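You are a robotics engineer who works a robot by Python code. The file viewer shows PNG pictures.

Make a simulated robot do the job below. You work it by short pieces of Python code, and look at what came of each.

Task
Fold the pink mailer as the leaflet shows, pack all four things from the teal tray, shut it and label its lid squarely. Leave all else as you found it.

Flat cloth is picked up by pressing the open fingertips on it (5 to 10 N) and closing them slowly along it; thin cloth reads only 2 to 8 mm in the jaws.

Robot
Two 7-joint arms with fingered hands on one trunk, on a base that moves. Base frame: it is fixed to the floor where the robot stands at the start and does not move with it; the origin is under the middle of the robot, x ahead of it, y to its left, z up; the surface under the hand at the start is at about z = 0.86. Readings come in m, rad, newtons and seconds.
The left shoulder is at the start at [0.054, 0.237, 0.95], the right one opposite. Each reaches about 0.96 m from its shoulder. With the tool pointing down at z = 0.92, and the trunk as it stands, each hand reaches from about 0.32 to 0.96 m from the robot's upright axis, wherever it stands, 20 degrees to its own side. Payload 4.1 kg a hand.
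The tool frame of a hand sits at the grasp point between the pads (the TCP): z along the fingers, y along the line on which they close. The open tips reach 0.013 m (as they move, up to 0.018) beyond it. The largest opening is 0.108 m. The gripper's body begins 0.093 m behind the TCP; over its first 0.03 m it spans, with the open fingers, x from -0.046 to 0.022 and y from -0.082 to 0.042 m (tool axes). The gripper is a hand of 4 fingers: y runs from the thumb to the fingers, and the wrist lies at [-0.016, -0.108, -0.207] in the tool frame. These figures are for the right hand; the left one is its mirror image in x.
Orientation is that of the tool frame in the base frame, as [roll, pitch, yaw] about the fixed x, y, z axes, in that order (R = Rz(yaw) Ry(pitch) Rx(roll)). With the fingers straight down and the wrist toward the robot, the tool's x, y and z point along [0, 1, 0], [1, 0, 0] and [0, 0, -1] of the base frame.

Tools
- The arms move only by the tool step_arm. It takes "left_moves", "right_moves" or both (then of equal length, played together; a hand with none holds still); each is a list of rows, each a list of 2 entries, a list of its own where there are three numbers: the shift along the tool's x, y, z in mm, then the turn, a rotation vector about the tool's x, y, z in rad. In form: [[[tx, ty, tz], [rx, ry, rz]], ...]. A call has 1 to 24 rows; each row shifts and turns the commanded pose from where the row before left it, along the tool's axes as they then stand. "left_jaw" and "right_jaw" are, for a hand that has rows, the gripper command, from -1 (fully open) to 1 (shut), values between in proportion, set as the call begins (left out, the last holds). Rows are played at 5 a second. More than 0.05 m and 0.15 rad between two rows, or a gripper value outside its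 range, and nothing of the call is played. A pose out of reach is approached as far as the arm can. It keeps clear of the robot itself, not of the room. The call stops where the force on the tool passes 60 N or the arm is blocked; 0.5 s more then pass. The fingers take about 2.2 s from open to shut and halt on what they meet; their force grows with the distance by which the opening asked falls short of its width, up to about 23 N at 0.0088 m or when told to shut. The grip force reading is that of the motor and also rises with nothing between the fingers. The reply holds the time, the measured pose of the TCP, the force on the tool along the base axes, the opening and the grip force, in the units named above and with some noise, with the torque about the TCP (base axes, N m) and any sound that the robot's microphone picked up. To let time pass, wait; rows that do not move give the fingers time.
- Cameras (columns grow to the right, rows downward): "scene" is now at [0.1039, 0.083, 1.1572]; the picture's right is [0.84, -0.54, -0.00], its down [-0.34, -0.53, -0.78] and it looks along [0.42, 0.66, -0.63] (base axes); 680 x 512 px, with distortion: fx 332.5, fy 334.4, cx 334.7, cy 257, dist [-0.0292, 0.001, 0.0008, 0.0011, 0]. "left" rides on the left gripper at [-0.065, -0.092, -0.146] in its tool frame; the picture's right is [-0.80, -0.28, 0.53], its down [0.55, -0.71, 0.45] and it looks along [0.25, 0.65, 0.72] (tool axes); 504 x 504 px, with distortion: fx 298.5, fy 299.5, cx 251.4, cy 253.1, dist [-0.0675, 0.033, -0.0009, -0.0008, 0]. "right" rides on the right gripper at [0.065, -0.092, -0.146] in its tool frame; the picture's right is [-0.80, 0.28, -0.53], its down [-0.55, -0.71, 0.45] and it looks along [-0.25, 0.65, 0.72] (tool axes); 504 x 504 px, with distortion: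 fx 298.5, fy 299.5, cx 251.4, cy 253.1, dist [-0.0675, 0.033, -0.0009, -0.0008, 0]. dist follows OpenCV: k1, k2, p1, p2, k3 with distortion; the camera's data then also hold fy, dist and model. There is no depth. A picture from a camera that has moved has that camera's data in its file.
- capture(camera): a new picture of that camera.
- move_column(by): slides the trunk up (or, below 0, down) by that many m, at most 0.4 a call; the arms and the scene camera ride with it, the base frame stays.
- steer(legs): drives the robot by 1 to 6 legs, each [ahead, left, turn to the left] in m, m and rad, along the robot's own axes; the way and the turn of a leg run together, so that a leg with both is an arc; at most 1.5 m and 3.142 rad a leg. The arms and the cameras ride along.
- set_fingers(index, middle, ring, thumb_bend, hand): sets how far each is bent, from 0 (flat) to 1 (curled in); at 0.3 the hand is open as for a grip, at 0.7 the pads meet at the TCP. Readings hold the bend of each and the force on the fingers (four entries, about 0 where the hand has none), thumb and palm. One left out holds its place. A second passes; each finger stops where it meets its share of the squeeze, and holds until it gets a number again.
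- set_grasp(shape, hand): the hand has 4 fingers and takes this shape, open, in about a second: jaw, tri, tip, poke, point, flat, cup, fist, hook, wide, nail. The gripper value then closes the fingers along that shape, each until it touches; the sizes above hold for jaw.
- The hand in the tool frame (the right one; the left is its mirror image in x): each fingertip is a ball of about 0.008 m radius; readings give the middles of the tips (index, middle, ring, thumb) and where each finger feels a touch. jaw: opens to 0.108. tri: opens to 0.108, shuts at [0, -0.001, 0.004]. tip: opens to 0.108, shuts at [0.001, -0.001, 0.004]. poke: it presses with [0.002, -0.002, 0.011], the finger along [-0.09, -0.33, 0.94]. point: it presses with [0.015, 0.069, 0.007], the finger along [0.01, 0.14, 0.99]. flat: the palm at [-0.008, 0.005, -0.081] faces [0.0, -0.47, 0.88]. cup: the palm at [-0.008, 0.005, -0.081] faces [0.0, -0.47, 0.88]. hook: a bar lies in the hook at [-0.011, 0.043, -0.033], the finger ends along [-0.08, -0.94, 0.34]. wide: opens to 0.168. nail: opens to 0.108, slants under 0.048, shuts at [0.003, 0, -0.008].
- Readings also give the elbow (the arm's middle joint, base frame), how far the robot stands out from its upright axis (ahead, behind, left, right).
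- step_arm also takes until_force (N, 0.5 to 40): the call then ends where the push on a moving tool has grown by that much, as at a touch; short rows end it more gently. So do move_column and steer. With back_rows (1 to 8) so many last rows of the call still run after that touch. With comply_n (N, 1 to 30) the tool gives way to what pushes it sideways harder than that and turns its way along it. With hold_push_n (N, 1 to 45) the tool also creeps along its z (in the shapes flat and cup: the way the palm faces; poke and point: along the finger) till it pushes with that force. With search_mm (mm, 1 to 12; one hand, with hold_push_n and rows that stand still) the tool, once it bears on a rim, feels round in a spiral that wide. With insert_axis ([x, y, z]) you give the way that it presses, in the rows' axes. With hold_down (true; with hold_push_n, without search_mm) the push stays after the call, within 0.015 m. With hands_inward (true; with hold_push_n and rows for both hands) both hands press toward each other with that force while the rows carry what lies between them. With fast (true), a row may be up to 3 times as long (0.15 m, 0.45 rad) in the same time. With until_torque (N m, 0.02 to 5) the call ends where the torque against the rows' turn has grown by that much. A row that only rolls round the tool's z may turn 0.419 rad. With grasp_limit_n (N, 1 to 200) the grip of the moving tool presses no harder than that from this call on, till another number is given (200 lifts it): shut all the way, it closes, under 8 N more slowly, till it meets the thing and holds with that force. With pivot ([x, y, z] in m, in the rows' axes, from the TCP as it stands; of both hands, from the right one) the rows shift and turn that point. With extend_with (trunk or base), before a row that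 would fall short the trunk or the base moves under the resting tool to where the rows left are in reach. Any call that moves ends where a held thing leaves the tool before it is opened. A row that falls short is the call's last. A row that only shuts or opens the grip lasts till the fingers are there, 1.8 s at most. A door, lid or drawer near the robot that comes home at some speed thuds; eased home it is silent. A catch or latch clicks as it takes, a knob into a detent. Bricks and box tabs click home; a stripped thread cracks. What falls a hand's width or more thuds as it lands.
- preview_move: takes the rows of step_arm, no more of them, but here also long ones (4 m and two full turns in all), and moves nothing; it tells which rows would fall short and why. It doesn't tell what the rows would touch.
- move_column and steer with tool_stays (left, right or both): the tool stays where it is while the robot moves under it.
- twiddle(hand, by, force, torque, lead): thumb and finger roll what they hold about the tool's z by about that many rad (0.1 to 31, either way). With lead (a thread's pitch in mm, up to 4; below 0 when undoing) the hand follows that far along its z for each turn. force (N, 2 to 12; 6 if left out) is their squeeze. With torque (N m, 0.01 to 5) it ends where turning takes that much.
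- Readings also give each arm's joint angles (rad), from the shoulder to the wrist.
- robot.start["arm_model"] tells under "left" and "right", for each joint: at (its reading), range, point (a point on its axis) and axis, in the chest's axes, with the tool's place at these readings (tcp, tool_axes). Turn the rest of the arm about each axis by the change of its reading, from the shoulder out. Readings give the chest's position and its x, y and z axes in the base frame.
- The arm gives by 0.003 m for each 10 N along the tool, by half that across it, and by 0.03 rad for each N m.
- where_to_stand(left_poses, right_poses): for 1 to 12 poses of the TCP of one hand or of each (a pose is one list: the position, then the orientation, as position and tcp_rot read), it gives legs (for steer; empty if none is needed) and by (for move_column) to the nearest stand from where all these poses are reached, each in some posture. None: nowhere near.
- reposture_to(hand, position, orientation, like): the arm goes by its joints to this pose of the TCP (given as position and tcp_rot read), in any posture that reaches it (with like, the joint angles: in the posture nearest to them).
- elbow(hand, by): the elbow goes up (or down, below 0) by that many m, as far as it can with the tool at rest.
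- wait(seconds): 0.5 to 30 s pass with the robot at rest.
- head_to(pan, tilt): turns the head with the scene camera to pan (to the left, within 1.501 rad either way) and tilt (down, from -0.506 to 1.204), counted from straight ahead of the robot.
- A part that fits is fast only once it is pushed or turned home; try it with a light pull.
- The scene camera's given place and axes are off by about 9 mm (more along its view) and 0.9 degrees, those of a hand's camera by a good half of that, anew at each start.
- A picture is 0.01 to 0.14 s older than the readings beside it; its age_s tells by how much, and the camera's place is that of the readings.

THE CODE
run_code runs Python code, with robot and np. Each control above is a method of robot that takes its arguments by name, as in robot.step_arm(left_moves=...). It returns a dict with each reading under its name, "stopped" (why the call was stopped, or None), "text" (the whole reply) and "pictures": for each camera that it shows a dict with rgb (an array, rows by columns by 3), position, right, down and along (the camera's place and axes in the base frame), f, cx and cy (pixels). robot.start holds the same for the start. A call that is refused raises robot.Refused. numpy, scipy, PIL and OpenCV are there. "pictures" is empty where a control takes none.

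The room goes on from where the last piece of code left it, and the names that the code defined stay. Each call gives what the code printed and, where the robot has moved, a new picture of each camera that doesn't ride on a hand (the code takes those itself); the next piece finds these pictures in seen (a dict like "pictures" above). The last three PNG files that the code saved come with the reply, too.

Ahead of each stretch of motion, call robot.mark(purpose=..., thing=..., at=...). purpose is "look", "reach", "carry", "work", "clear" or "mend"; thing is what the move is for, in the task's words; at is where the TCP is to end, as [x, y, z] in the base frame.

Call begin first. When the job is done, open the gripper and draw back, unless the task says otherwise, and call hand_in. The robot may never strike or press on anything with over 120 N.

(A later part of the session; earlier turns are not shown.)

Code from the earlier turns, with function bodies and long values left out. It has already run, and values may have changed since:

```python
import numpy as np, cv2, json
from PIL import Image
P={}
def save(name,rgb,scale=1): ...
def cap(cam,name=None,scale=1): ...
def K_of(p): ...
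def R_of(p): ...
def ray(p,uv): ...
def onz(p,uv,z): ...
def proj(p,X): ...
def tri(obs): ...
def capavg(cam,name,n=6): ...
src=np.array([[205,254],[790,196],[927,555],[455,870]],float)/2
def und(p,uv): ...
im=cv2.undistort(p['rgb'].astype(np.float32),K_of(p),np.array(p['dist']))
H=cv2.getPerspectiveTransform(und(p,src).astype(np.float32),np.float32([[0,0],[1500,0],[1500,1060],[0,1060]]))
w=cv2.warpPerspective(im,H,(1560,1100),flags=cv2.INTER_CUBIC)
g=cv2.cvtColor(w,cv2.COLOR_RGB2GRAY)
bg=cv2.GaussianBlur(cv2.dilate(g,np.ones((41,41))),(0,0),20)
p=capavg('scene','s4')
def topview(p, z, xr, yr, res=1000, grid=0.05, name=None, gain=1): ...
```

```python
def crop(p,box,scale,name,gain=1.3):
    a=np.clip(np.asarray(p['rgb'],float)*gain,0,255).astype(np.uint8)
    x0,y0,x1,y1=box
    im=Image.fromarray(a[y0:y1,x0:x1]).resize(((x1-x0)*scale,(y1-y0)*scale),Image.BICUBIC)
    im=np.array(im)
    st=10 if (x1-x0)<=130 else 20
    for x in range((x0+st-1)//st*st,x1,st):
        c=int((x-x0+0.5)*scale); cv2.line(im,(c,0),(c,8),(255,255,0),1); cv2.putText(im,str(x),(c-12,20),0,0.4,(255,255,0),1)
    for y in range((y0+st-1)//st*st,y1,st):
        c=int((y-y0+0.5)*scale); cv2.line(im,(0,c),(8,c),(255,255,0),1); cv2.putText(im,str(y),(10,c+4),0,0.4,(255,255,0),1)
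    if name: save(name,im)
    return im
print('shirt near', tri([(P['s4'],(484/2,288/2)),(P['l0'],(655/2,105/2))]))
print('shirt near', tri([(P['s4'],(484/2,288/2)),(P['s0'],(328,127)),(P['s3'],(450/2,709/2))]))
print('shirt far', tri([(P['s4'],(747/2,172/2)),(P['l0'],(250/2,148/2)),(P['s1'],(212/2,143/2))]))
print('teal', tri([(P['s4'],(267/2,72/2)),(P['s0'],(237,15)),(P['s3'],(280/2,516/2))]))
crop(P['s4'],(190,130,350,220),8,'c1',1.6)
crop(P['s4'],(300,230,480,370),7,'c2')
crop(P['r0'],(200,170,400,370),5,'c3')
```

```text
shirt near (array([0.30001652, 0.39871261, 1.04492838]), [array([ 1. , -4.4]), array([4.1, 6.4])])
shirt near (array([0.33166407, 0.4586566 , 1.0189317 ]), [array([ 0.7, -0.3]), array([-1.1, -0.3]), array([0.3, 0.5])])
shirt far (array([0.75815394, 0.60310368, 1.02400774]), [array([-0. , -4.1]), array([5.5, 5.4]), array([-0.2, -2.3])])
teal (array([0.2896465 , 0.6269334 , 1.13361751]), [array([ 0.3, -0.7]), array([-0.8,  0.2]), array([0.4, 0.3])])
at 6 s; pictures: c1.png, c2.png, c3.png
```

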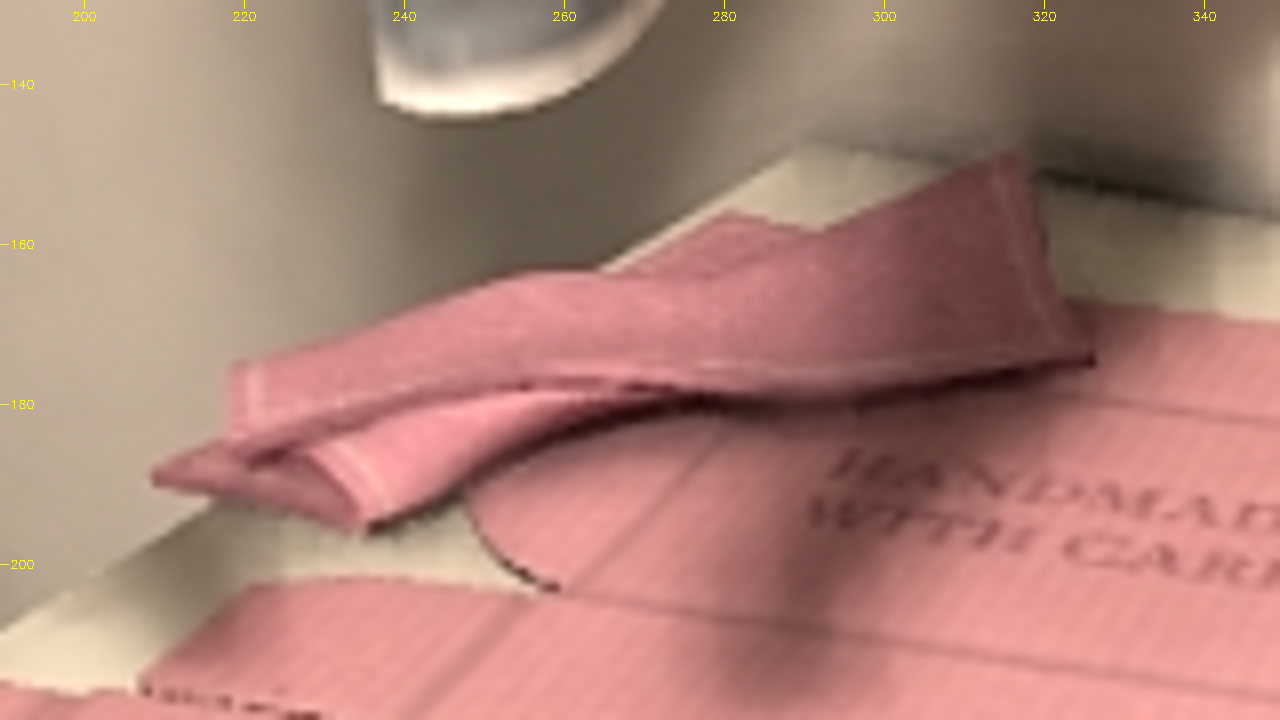

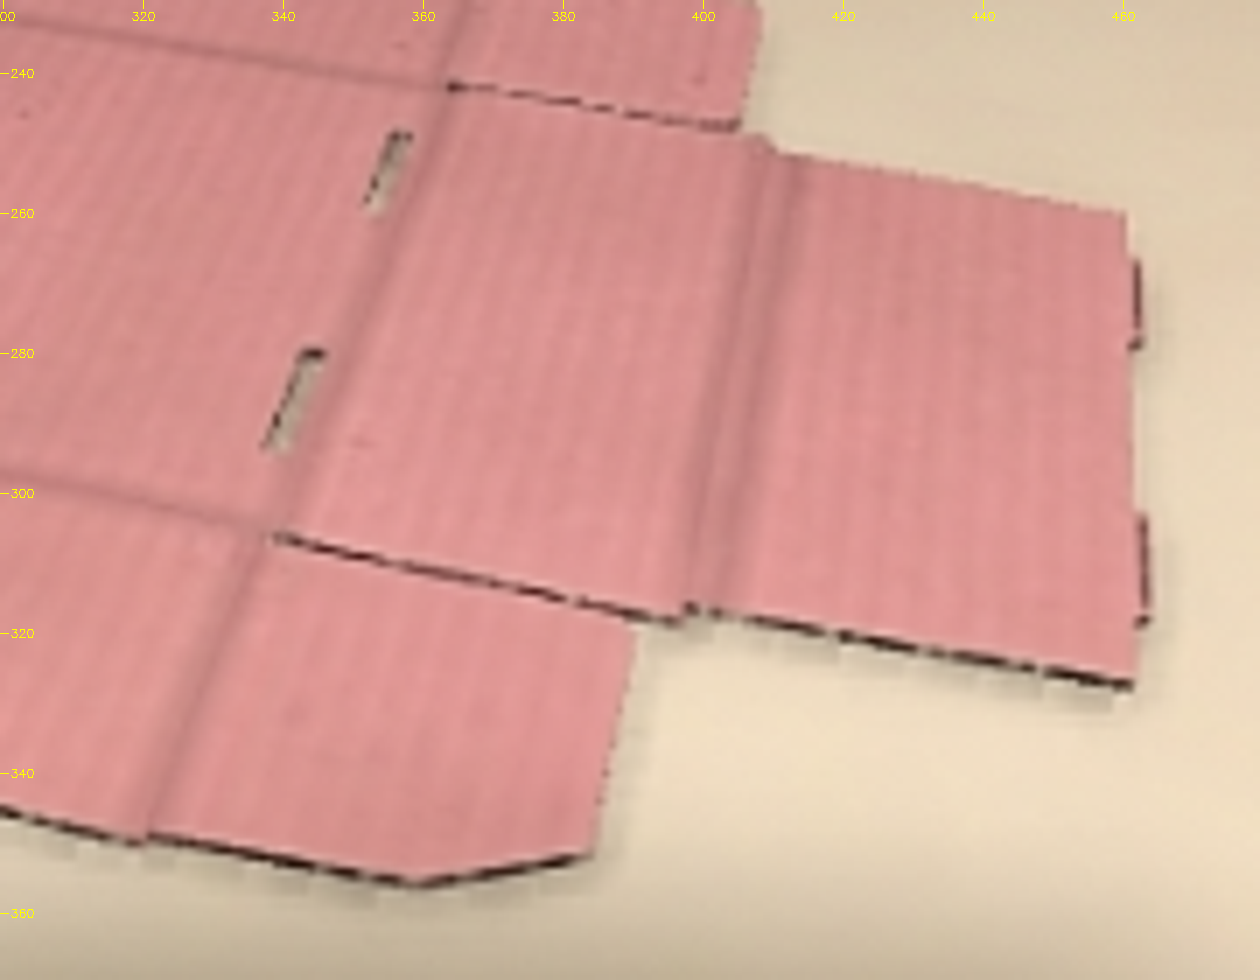

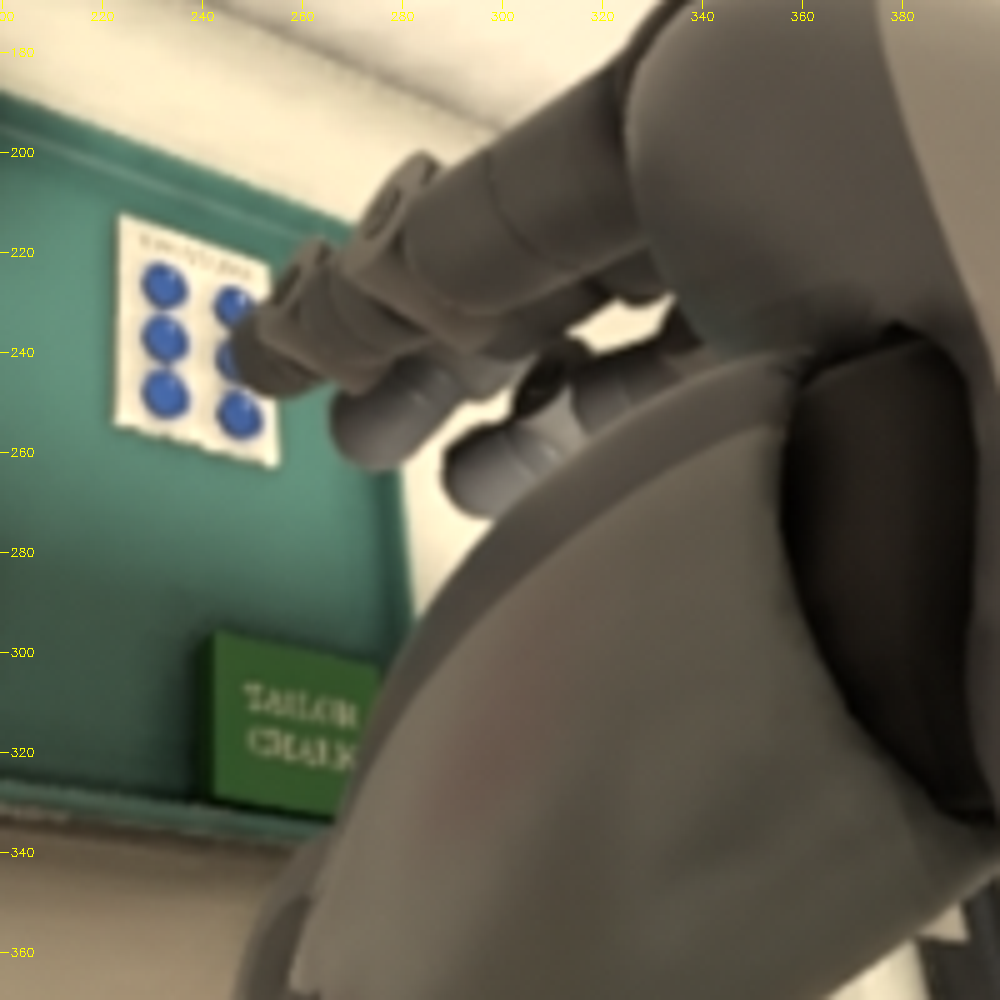

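```python
print('leaflet TL',tri([(P['s2'],(205/2,254/2)),(P['s1'],(790/2,80/2)),(P['r0'],(343/2,900/2))]))
print('leaflet BL',tri([(P['s2'],(455/2,870/2)),(P['s1'],(799/2,715/2)),(P['s4'],(1183/2,952/2))]))
r=robot.head_to(pan=-0.35,tilt=-0.05)
p=capavg('scene','s5',3); save('s5',p['rgb'],2)
```

```text
leaflet TL (array([0.48118057, 0.03717026, 1.11552627]), [array([-9.2,  5.6]), array([ 0.8, -1.2]), array([22.6,  2.1])])
leaflet BL (array([ 0.37336495, -0.00938703,  0.81975882]), [array([0.7, 2.4]), array([ 0.5, -0.2]), array([ 0.3, -2.8])])
at 8 s; pictures: scene, s5.png
```

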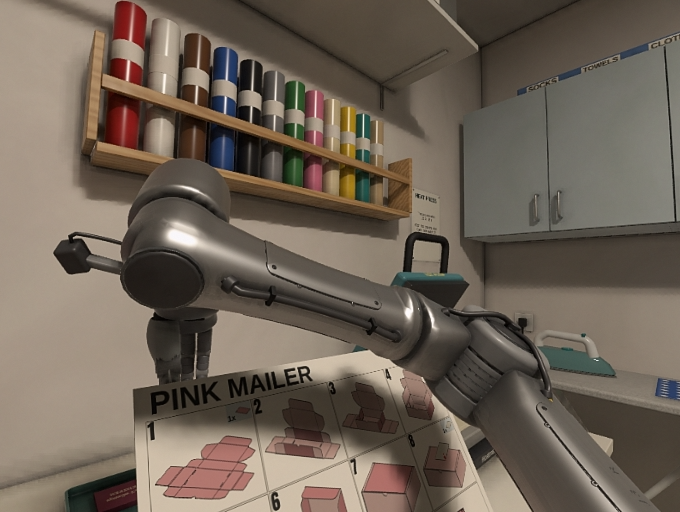

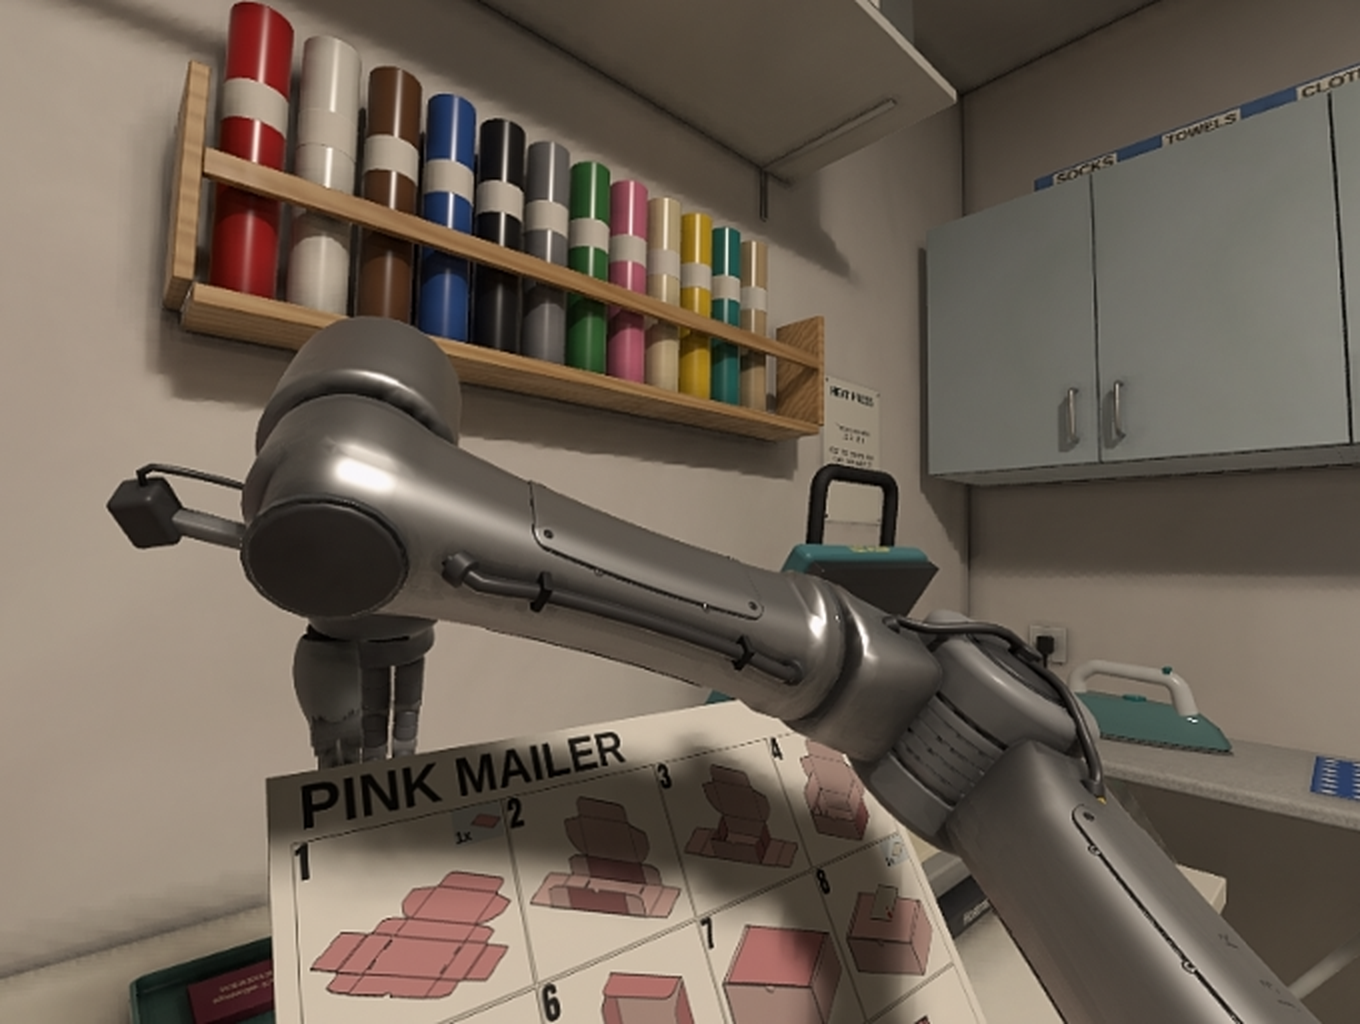

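```python
ST={}
def upd(r):
    for k,v in r.items():
        if k not in('pictures','text'): ST[k]=v
    return r
upd(robot.start)
def brief(r,hands=('left','right')):
    upd(r)
    print('t',r.get('time'),'stopped',r.get('stopped'))
    for h in hands:
        if h+'_position' in r: print(' ',h,r[h+'_position'],r[h+'_tcp_rot'],'F',r[h+'_force'],'gap',r[h+'_finger_gap'],'ff',r.get(h+'_finger forces'))
    known=('left_','right_','time','trunk','robot x','stands','chest','head','pictures')
    for l in r['text'].split('\n'):
        if not l.startswith(known): print('  >>',l)
robot.mark(purpose='look',thing='label behind the leaflet',at=[0.5619,0.0173,1.33])
r=robot.move_column(by=0.25,tool_stays='left'); brief(r); print(r['text'])
r=robot.head_to(pan=-0.1,tilt=0.7); upd(r)
p=capavg('scene','s6',4); save('s6',p['rgb'],2)
p=capavg('right','r1',4); save('r1',p['rgb'],2)
```

```text
t 9.9 stopped None
  left [0.1888, 0.5287, 1.0075] [-3.141, 0.003, 1.57] F [-0.9, 0.0, 0.1] gap 0.1076 ff [0.1, 0.0, 0.0, 0.1, 0.0, 0.0]
  right [0.5606, 0.0164, 1.1688] [-3.138, 0.0, 1.572] F [-0.9, -0.4, -0.3] gap 0.1079 ff [0.0, 0.0, 0.1, 0.1, 0.0, 0.0]
  >> left hand out of reach, approached as far as the arm can: row 1
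time: 9.9
left_position: [0.1888, 0.5287, 1.0075]
left_tcp_rot: [-3.141, 0.003, 1.57]
left_force: [-0.9, 0.0, 0.1]
left_ft_torque: [0.01, 0.02, -0.02]
left_finger_gap: 0.1076
left_grasp_force: 0.1
left_shape: jaw
left_bend: [0.3, 0.3, 0.3, 0.3]
left_finger forces: [0.1, 0.0, 0.0, 0.1, 0.0, 0.0]
left_fingertips: [[-0.0081, 0.0606, 0.0039], [0.0101, 0.0609, 0.0037], [0.0284, 0.0621, 0.0], [0.0072, -0.061, 0.0016]]
left_joint angles: [-0.775, 1.045, 1.789, 2.478, 2.0, -1.801, 0.339]
left_elbow: [-0.1325, 0.5587, 0.948]
left hand out of reach, approached as far as the arm can: row 1
right_position: [0.5606, 0.0164, 1.1688]
right_tcp_rot: [-3.138, 0.0, 1.572]
right_force: [-0.9, -0.4, -0.3]
right_ft_torque: [0.01, -0.01, 0.04]
right_finger_gap: 0.1079
right_grasp_force: 0.0
right_shape: jaw
right_bend: [0.3, 0.3, 0.3, 0.3]
right_finger forces: [0.0, 0.0, 0.1, 0.1, 0.0, 0.0]
right_fingertips: [[0.0092, 0.061, 0.0035], [-0.0099, 0.0618, 0.0038], [-0.0278, 0.0621, -0.0002], [-0.0072, -0.0605, 0.0016]]
right_joint angles: [1.904, 0.693, -0.916, 1.862, 1.452, -1.915, 1.524]
right_elbow: [0.43, -0.3092, 1.2275]
trunk travel left (down, up): [-0.539, 0.401]
robot x, y, heading: [0.0049, 0.003, 0.005]
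stands out: [0.644, 0.289, 0.639, 0.374]
chest position: [0.0011, 0.0015, 1.0309]
chest axes: [[1.0, 0.0, -0.0019], [0.0, 1.0, -0.0018], [0.0019, 0.0018, 1.0]]
head pan, tilt: [-0.353, -0.051]
at 11 s; pictures: scene, s6.png, r1.png
```

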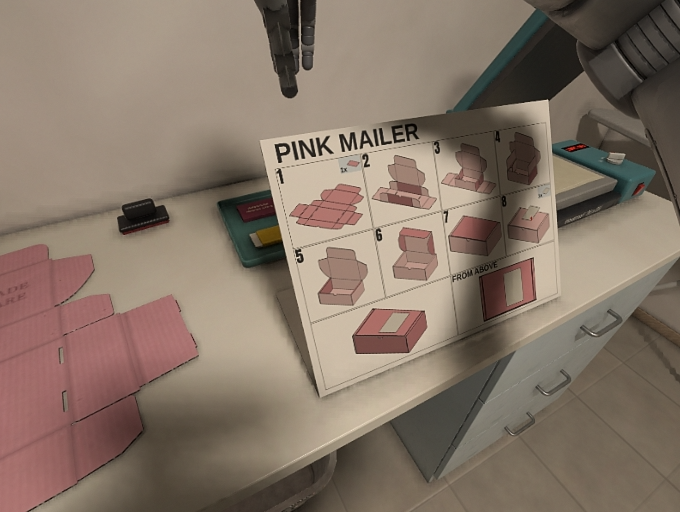

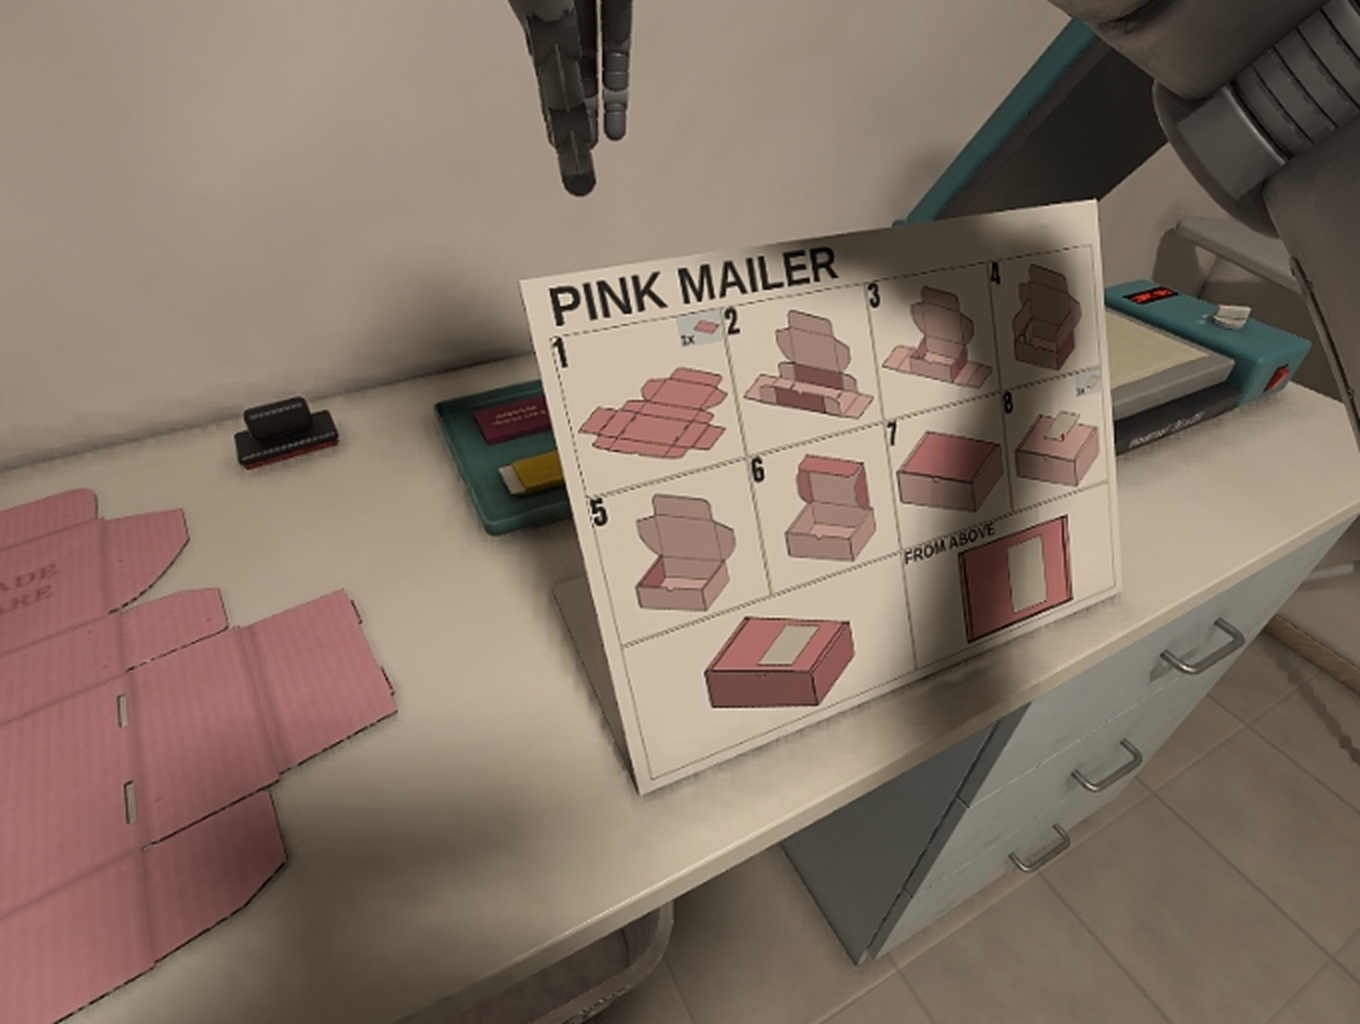

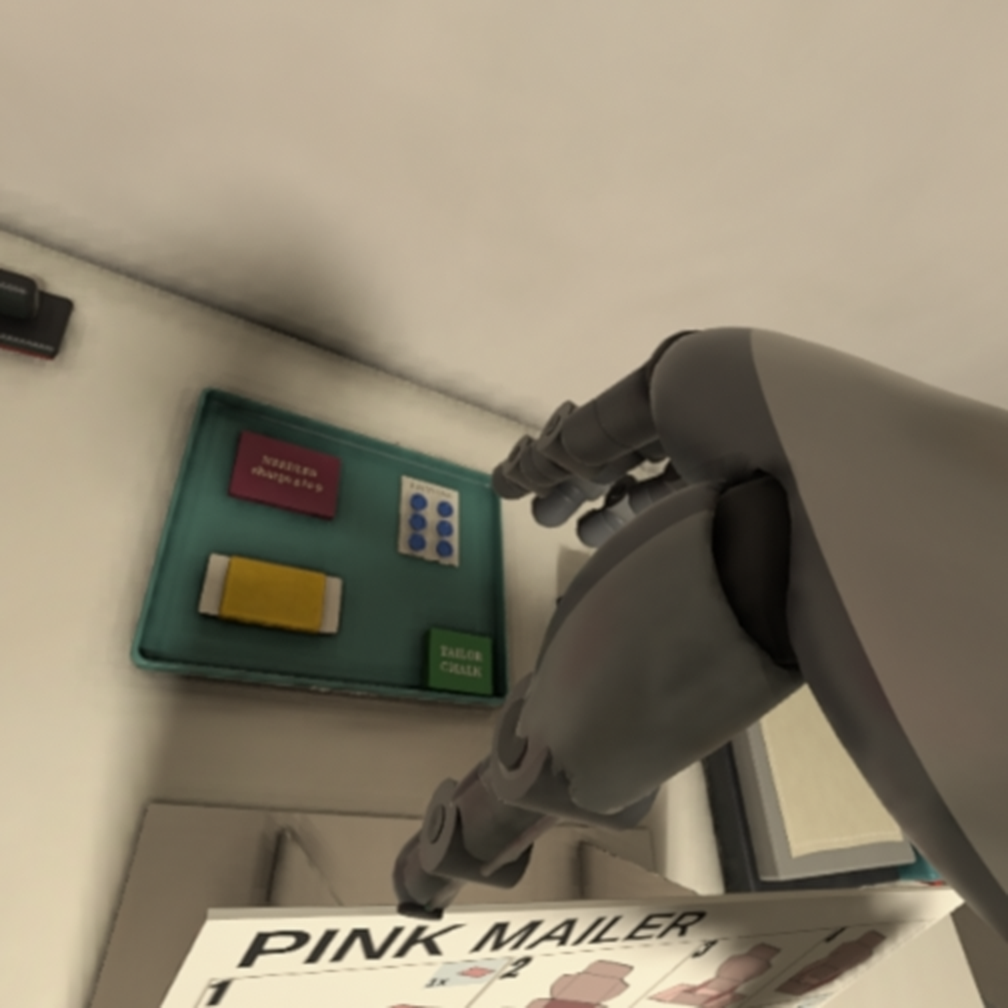

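```python
from scipy.spatial.transform import Rotation as Rot, Slerp
from scipy.optimize import least_squares
AM=robot.start['arm_model']
def rv(v): return Rot.from_rotvec(v).as_matrix()
def eul(e): return Rot.from_euler('xyz',e).as_matrix()
def unit(v): v=np.array(v,float); return v/np.linalg.norm(v)
def rod(a,t):
    K=np.array([[0,-a[2],a[1]],[a[2],0,-a[0]],[-a[1],a[0],0]]); return np.eye(3)+np.sin(t)*K+(1-np.cos(t))*K@K
_AX={h:[unit(a) for a in AM[h]['axis']] for h in AM}
def fk_chest(h,q):
    m=AM[h]; R=np.eye(3); t=np.zeros(3); pts=[];axs=[]
    for i in range(7):
        p=np.array(m['point'][i]); a=_AX[h][i]
        pts.append(R@p+t); axs.append(R@a)
        Ri=rod(a,q[i]-m['at'][i]); t=t+R@(p-Ri@p); R=R@Ri
    return R@np.array(m['tcp'])+t, R@np.array(m['tool_axes']).T, np.array(pts), np.array(axs)
def chest(): return np.array(ST['chest position']),np.array(ST['chest axes']).T
def fk(h,q,ch=None):
    c,C=ch or chest(); p,R,pts,axs=fk_chest(h,q)
    return c+C@p,C@R,c+pts@C.T,axs@C.T
for h in('left','right'):
    p,R,pts,_=fk(h,ST[h+'_joint angles']); print(h,p,ST[h+'_position'],Rot.from_matrix(R).as_euler('xyz'),pts[3],ST[h+'_elbow'])
    print(np.round((pts-p)@R,3)[4:])
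    print(np.round(fk_chest(h,np.zeros(7))[2],3), np.round(fk_chest(h,np.zeros(7))[3],2))
# table edge points
for n,uv in (('s4',[(98/2,595/2),(590/2,860/2),(950/2,997/2)]),('s6',[(430/2,995/2),(1000/2,692/2),(1360/2,478/2)]),('s1',[(0,958/2),(700/2,853/2),(1360/2,735/2)]),('s4',[(98/2,595/2),(578/2,297/2),(1080/2,385/2)]),('l0',[(640/2,1005/2),(575/2,915/2),(900/2,990/2),(1005/2,845/2)])):
    print(n,np.round(onz(P[n],uv,0.855),3).tolist())
```

```text
left [0.18671647 0.52656697 1.01051233] [0.1888, 0.5288, 1.0077] [3.14072749e+00 2.42876462e-04 1.57023786e+00] [-0.13323164  0.56032679  0.94737455] [-0.1309, 0.5615, 0.9476]
[[ 0.027 -0.259 -0.029]
 [ 0.016 -0.108 -0.207]
 [ 0.016 -0.075 -0.163]]
[[ 0.068  0.164  0.001]
 [ 0.068  0.237  0.001]
 [ 0.068  0.238 -0.114]
 [ 0.1    0.238 -0.382]
 [ 0.069  0.238 -0.488]
 [ 0.07   0.304 -0.712]
 [ 0.07   0.304 -0.767]] [[ 0.   -0.95 -0.3 ]
 [ 1.   -0.    0.  ]
 [-0.   -0.    1.  ]
 [-0.   -1.   -0.  ]
 [-0.   -0.    1.  ]
 [ 0.   -1.   -0.  ]
 [-0.   -0.    1.  ]]
right [0.55900572 0.01452763 1.1715855 ] [0.5606, 0.0164, 1.169] [-3.14044674e+00  1.43026498e-03  1.56958692e+00] [ 0.42678467 -0.30855639  1.22616794] [0.43, -0.3092, 1.2275]
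[[-0.224 -0.122 -0.101]
 [-0.016 -0.108 -0.207]
 [-0.016 -0.075 -0.163]]
[[ 0.068 -0.168  0.   ]
 [ 0.068 -0.241 -0.   ]
 [ 0.068 -0.241 -0.115]
 [ 0.1   -0.24  -0.383]
 [ 0.069 -0.24  -0.489]
 [ 0.07  -0.305 -0.713]
 [ 0.07  -0.305 -0.768]] [[-0.   -0.96  0.29]
 [-1.   -0.   -0.  ]
 [ 0.    0.   -1.  ]
 [ 0.   -1.   -0.  ]
 [ 0.    0.   -1.  ]
 [ 0.   -1.   -0.  ]
 [ 0.    0.   -1.  ]]
s4 [[0.064, 0.563, 0.855], [0.194, 0.2, 0.855], [0.262, 0.06, 0.855]]
s6 [[0.252, 0.1, 0.855], [0.392, -0.262, 0.855], [0.592, -0.746, 0.855]]
s1 [[0.169, 0.3, 0.855], [0.271, 0.033, 0.855], [0.393, -0.291, 0.855]]
s4 [[0.064, 0.563, 0.855], [0.645, 0.786, 0.855], [0.857, 0.221, 0.855]]
l0 [[0.093, 0.592, 0.855], [0.132, 0.609, 0.855], [0.072, 0.496, 0.855], [0.097, 0.437, 0.855]]
at 11 s; pictures: none, as the robot has not moved
```

```python
robot.mark(purpose='look',thing='room beside the table',at=list(ST['left_position']))
r=robot.head_to(pan=1.45,tilt=0.55); upd(r)
p=capavg('scene','s7',4); save('s7',p['rgb'],2)
```

```text
at 13 s; pictures: scene, s7.png
```

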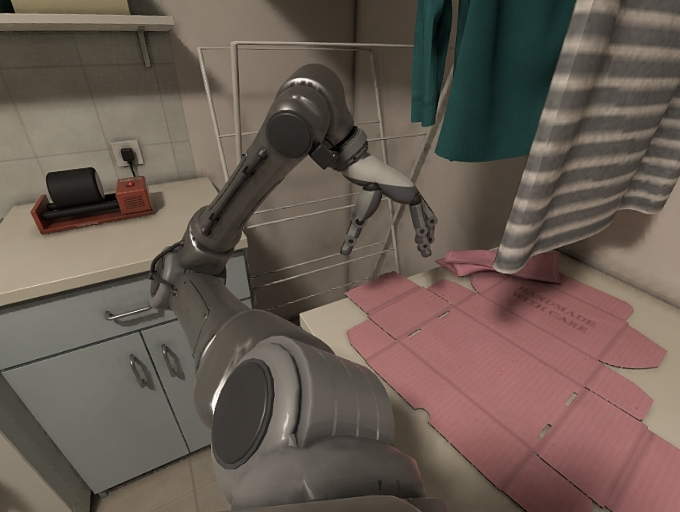

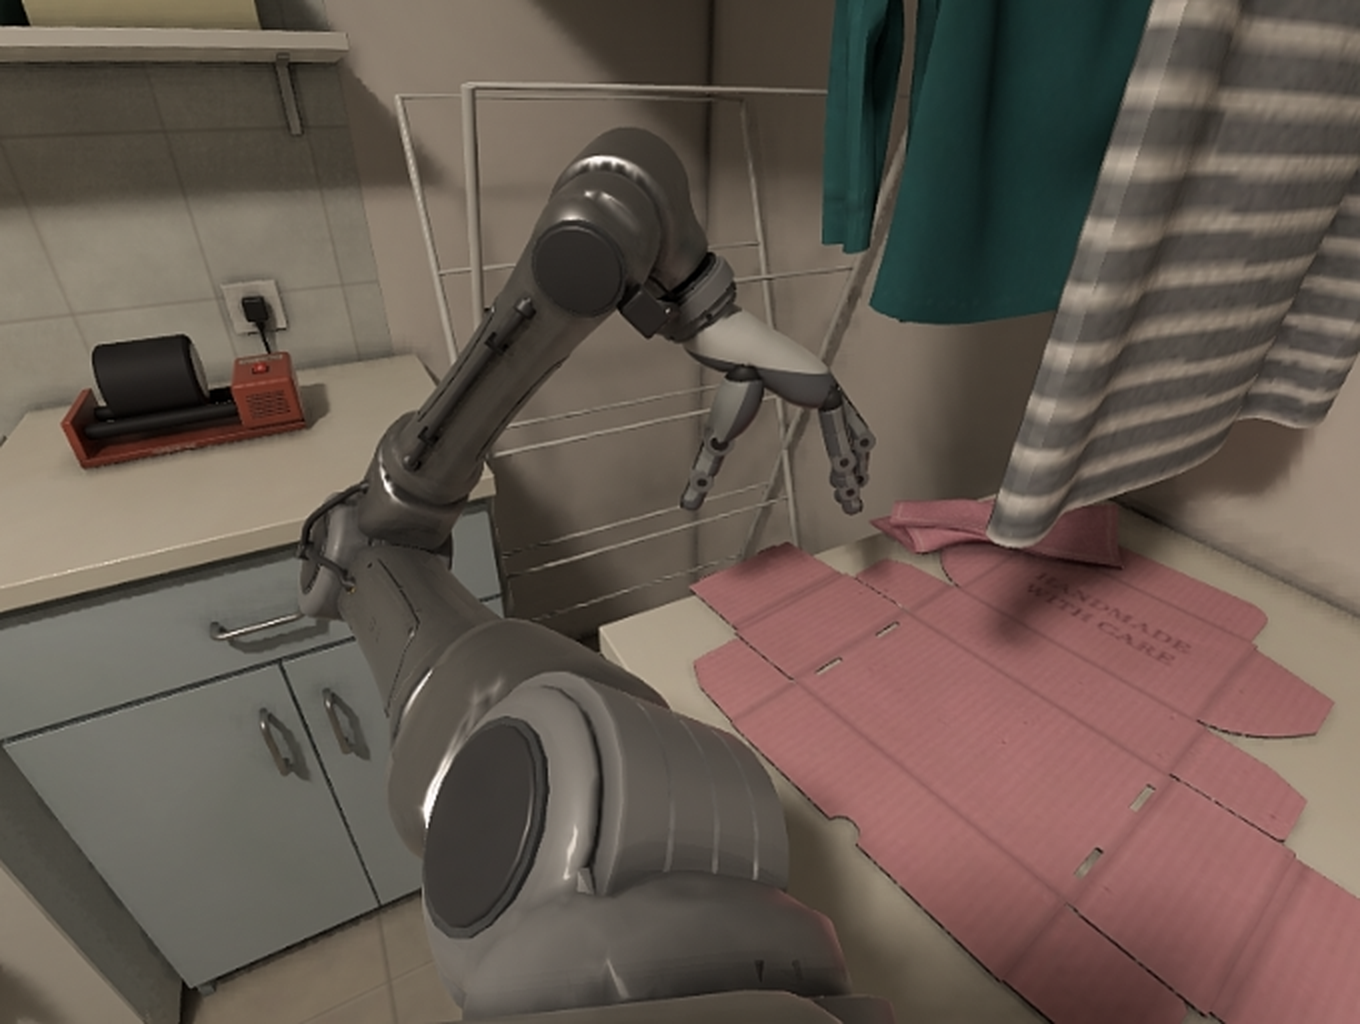

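```python
TH=np.radians(22.0); ZT=0.855
RT=rv([0,0,TH]); OT=RT@np.array([0.270,0,0])+np.array([0,0,ZT])
def W(p): return np.array(p,float)@RT.T+OT      # table -> base
def T(p): return (np.array(p,float)-OT)@RT      # base -> table
R0=np.array([[0,1,0],[1,0,0],[0,0,-1.]]).T
def ori(yaw=0,pitch=0,roll=0):
    # table-frame orientation: default fingers-down; pitch>0 swings the fingers forward (along the hand's heading); roll about heading
    return rv([0,0,np.radians(yaw)])@rv([np.radians(roll),0,0])@rv([0,-np.radians(pitch),0])@R0
LIM={h:np.array(AM[h]['range']) for h in AM}
def ik(h,p,R,q0,ch=None,it=60,pull=0.02):
    c,C=ch or chest(); pc=C.T@(np.array(p)-c); Rc=C.T@R; q=np.array(q0,float); lo,hi=LIM[h].T; mid=(lo+hi)/2; hw=(hi-lo)/2
    for k in range(it):
        pp,RR,pts,ax=fk_chest(h,q)
        e=np.r_[pc-pp,0.3*Rot.from_matrix(Rc@RR.T).as_rotvec()]
        J=np.r_[np.cross(ax,pp-pts).T,0.3*ax.T]
        Ji=J.T@np.linalg.inv(J@J.T+1e-4*np.eye(6))
        g=-((q-mid)/hw)**5/hw
        dq=Ji@e+(np.eye(7)-Ji@J)@g*pull*5*(k<it-5)
        m=np.abs(dq).max()
        if m>0.3: dq*=0.3/m
        q=np.clip(q+dq,lo,hi)
    pp,RR,pts,ax=fk_chest(h,q)
    err=np.linalg.norm(pc-pp)+0.3*np.linalg.norm(Rot.from_matrix(Rc@RR.T).as_rotvec())
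    return q,err,np.minimum(q-lo,hi-q).min()
def stance(a,b,z,yaw=0):
    c=W([a,b,0]); c[2]=z; return c,RT@rv([0,0,np.radians(yaw)])
print('counter',T(onz(P['s7'],[(0,590/2),(495/2,478/2)],0.9)))
print('shirt',T(tri([(P['s4'],(484/2,288/2)),(P['s7'],(1012/2,547/2)),(P['s3'],(455/2,710/2))])[0]), T(tri([(P['s4'],(484/2,288/2)),(P['l0'],(530/2,155/2))])[0]))
qr=ST['right_joint angles']; ql=ST['left_joint angles']
tests=[('front lift',[-0.08,0.12,-0.01],ori(20,60)),('front over',[0.02,0.14,0.04],ori(20,30)),('down',[0.06,0.1,0.01],ori(0,0)),('side',[0.06,0.05,0.01],ori(90,0)),('side p',[0.2,-0.0,0.01],ori(90,30)),('side back',[0.16,0.05,0.05],ori(120,10)),('under wing',[-0.01,-0.05,-0.01],ori(30,70)),('lid',[0.3,0.0,0.01],ori(70,20))]
for a in(-0.42,-0.5,-0.58):
  for z in(1.1,1.2,1.3):
    ch=stance(a,0.13,z); out=[]
    for n,p,R in tests:
        q,e,m=ik('right',W(p),RT@R,[0.6,0.6,-0.5,1.5,1,-1,0.8],ch); out.append('%s %.2f/%.2f'%(n,e,m))
    print(a,z,' | '.join(out))
```

```text
counter [[-0.47814819  0.75854008  0.045     ]
 [-0.027209    0.74378792  0.045     ]]
shirt [0.14881641 0.24978206 0.19214996] [0.19351872 0.28384365 0.18409212]
-0.42 1.1 front lift 0.00/0.21 | front over 0.00/0.00 | down 0.00/0.04 | side 0.00/0.22 | side p 0.00/0.76 | side back 0.00/0.47 | under wing 0.00/0.22 | lid 0.00/0.94
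-0.42 1.2 front lift 0.00/0.27 | front over 0.00/0.18 | down 0.00/0.07 | side 0.00/0.30 | side p 0.00/0.78 | side back 0.00/0.52 | under wing 0.00/0.48 | lid 0.00/1.03
-0.42 1.3 front lift 0.00/0.28 | front over 0.00/0.42 | down 0.00/0.33 | side 0.00/0.45 | side p 0.00/0.77 | side back 0.00/0.57 | under wing 0.00/0.70 | lid 0.00/0.95
-0.5 1.1 front lift 0.00/0.29 | front over 0.00/0.14 | down 0.00/0.20 | side 0.00/0.49 | side p 0.00/0.64 | side back 0.00/0.36 | under wing 0.00/0.33 | lid 0.00/0.86
-0.5 1.2 front lift 0.00/0.24 | front over 0.00/0.31 | down 0.00/0.25 | side 0.00/0.57 | side p 0.00/0.65 | side back 0.00/0.42 | under wing 0.00/0.58 | lid 0.00/0.89
-0.5 1.3 front lift 0.00/0.23 | front over 0.00/0.55 | down 0.00/0.45 | side 0.00/0.72 | side p 0.00/0.62 | side back 0.00/0.45 | under wing 0.00/0.76 | lid 0.00/0.36
-0.58 1.1 front lift 0.00/0.40 | front over 0.00/0.33 | down 0.00/0.33 | side 0.00/0.69 | side p 0.00/0.47 | side back 0.01/0.13 | under wing 0.00/0.47 | lid 0.03/0.55
-0.58 1.2 front lift 0.00/0.23 | front over 0.00/0.49 | down 0.00/0.41 | side 0.00/0.78 | side p 0.02/0.35 | side back 0.02/0.23 | under wing 0.00/0.73 | lid 0.05/0.52
-0.58 1.3 front lift 0.00/0.19 | front over 0.00/0.69 | down 0.00/0.59 | side 0.00/0.87 | side p 0.06/0.25 | side back 0.05/0.17 | under wing 0.00/0.76 | lid 0.09/0.44
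at 13 s; pictures: none, as the robot has not moved
```

```python
robot.mark(purpose='reach',thing='pink mailer',at=list(ST['left_position']))
r=robot.steer(legs=[[-0.212,0.081,0.384]],tool_stays='left'); brief(r)
print(ST['robot x, y, heading'],ST['chest position'],ST['chest axes'],T(ST['left_elbow']))
if not r['stopped']:
    r=robot.move_column(by=0.23,tool_stays='left'); brief(r)
    r=robot.head_to(pan=0.15,tilt=0.85); upd(r)
    print(T(ST['chest position']),T(ST['left_elbow']),T(ST['right_elbow']),ST['left_joint angles'],ST['right_joint angles'])
    p=capavg('scene','s8',4); save('s8',p['rgb'],2)
    p=capavg('right','r2',4); save('r2',p['rgb'],2)
```

```text
t 18.6 stopped None
  left [0.1883, 0.5286, 1.0074] [-3.141, -0.003, 1.572] F [-0.6, -0.9, -0.1] gap 0.1081 ff [0.0, 0.0, 0.0, 0.0, 0.0, 0.0]
  right [0.2925, 0.2673, 1.1678] [-3.138, 0.001, 1.956] F [-0.1, 1.2, -0.5] gap 0.1079 ff [0.1, 0.0, 0.0, 0.0, 0.1, 0.0]
[-0.2256, 0.0357, 0.383] [-0.22, 0.0414, 1.0323] [[0.9264, 0.3764, -0.0041], [-0.3764, 0.9264, -0.0011], [0.0034, 0.0026, 1.0]] [-0.28733881  0.66048953  0.3823    ]
t 22.6 stopped None
  left [0.188, 0.5286, 1.0073] [3.14, -0.003, 1.572] F [-0.1, -0.6, -0.3] gap 0.1081 ff [0.0, 0.0, 0.1, 0.1, 0.0, 0.1]
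  right [0.2898, 0.2663, 1.3987] [-3.139, 0.001, 1.956] F [0.9, -0.6, 0.6] gap 0.1079 ff [0.1, 0.0, 0.0, 0.1, 0.1, 0.0]
[-0.45756048  0.12118567  0.406     ] [-0.20927006  0.63962521  0.5747    ] [-0.03513569 -0.18883172  0.6015    ] [-1.152, 2.419, 0.602, 2.122, 0.454, -0.314, 1.599] [1.906, 0.695, -0.915, 1.871, 1.456, -1.916, 1.532]
at 25 s; pictures: scene, s8.png, r2.png
```

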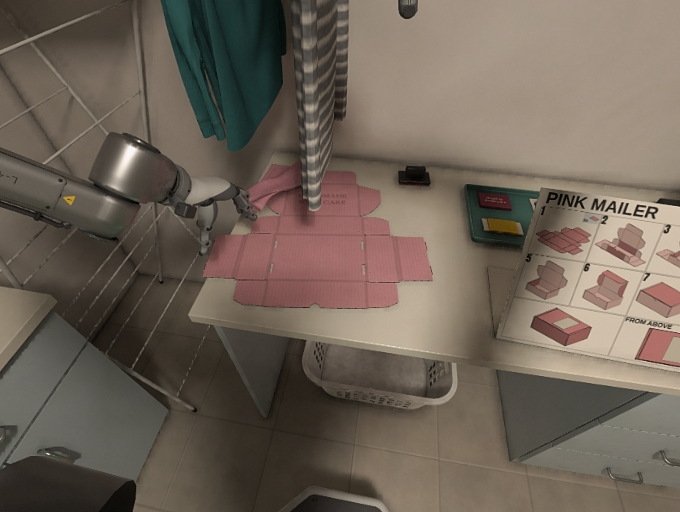

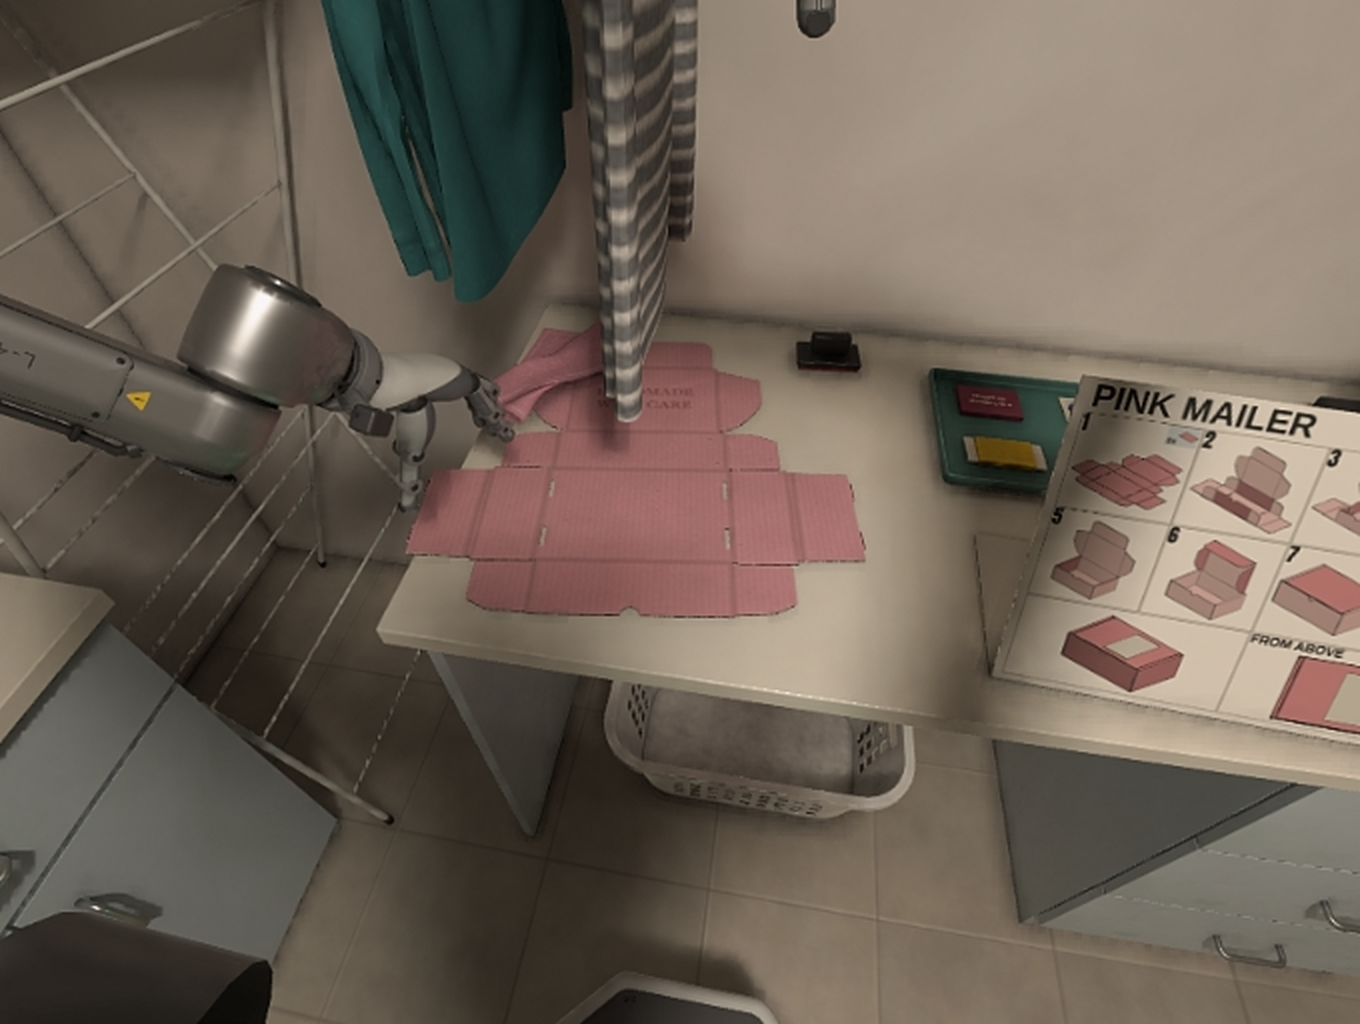

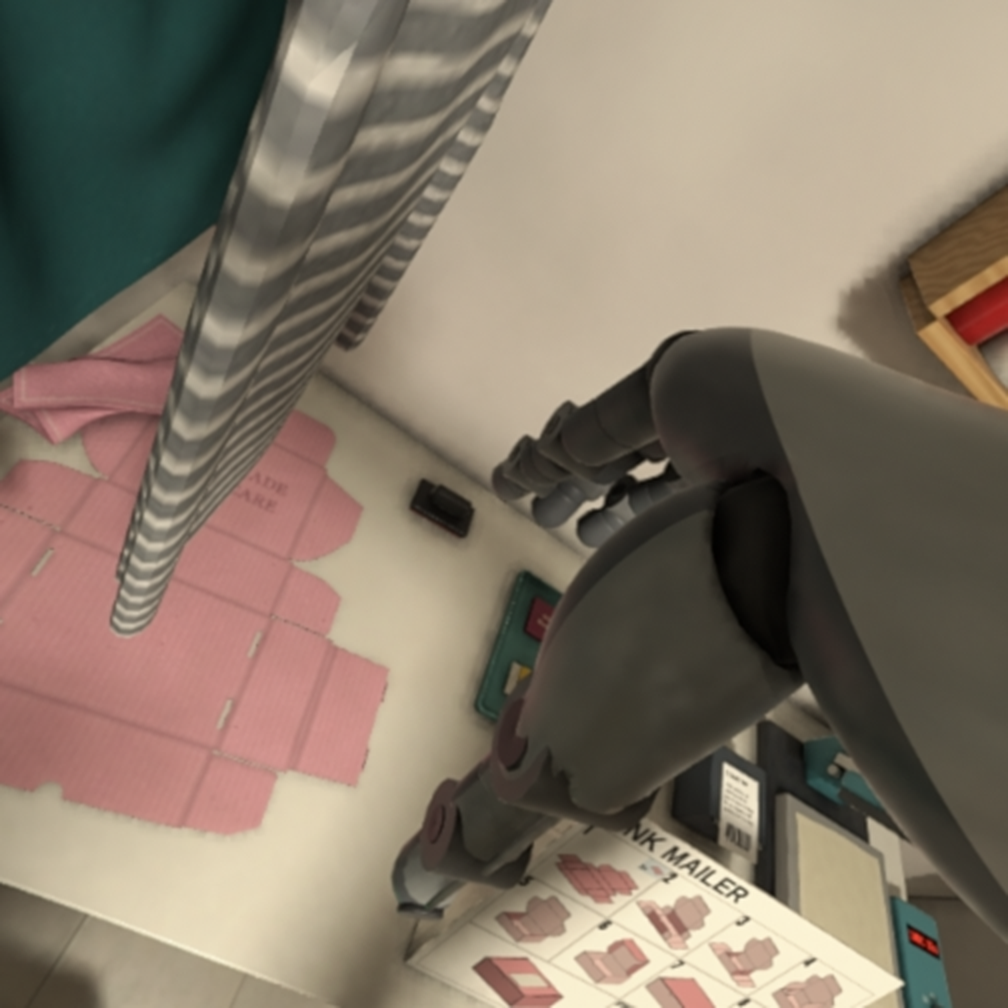

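```python
def planeview(p,O,ex,ey,xr,yr,res=2000,grid=0.02,name=None,gain=1.3,alpha=0.25,lab=1):
    # picture: up = +ex, left = +ey (O, ex, ey in base frame)
    xs=np.arange(xr[1],xr[0],-1/res); ys=np.arange(yr[1],yr[0],-1/res)
    X,Y=np.meshgrid(xs,ys,indexing='ij')
    uv=proj(p,np.array(O)+X.reshape(-1,1)*np.array(ex)+Y.reshape(-1,1)*np.array(ey)).astype(np.float32)
    im=cv2.remap(np.asarray(p['rgb'],np.float32),uv[:,0].reshape(X.shape),uv[:,1].reshape(X.shape),cv2.INTER_CUBIC)
    im=np.clip(im*gain,0,255).astype(np.uint8).copy()
    if grid:
        ov=im.copy()
        for x in np.arange(np.ceil(xr[0]/grid)*grid,xr[1],grid):
            r=int(round((xr[1]-x)*res)); cv2.line(ov,(0,r),(im.shape[1],r),(0,255,255),1)
            for o in(im,ov): cv2.putText(o,'%d'%round(x*1000),(0,r+4),0,0.42,(0,0,255),1)
        for y in np.arange(np.ceil(yr[0]/grid)*grid,yr[1],grid):
            c=int(round((yr[1]-y)*res)); cv2.line(ov,(c,0),(c,im.shape[0]),(0,255,255),1)
            for o in(im,ov): cv2.putText(o,'%d'%round(y*1000),(c-12,12),0,0.42,(0,0,255),1)
        im=cv2.addWeighted(im,1-alpha,ov,alpha,0)
    if name: save(name,im)
    return im
def tview(p,h,ar,br,res=2000,name=None,**k): return planeview(p,W([0,0,h]),RT[:,0],RT[:,1],ar,br,res,name=name,**k)
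tview(P['s7'],0,(-0.02,0.6),(-0.04,0.56),2200,'t1');
tview(P['r2'],0,(-0.02,0.6),(-0.04,0.56),2200,'t2');
tview(P['s8'],0,(-0.05,0.7),(-0.25,0.56),1600,'t3',grid=0.05);
print('shirt',tri([(P['s8'],(628/2,420/2)),(P['r2'],(127/2,634/2)),(P['s7'],(1012/2,547/2))]), T(tri([(P['s8'],(628/2,420/2)),(P['r2'],(127/2,634/2)),(P['s7'],(1012/2,547/2))])[0]))
print('shirt far',T(tri([(P['s8'],(680/2,238/2)),(P['r2'],(347/2,348/2)),(P['s4'],(747/2,172/2))])[0]))
print('sleeve',T(tri([(P['s8'],(430/2,280/2)),(P['s7'],(845/2,252/2))])[0]))
```

```text
shirt (array([0.28885389, 0.38960772, 1.04520992]), [array([-3.9, -0.1]), array([9.3, 1.9]), array([-5.1, -1.4])]) [0.14377029 0.25303142 0.19020992]
shirt far [0.54378353 0.25704369 0.17475957]
sleeve [0.13646243 0.40210578 0.32461618]
at 25 s; pictures: t1.png, t2.png, t3.png
```

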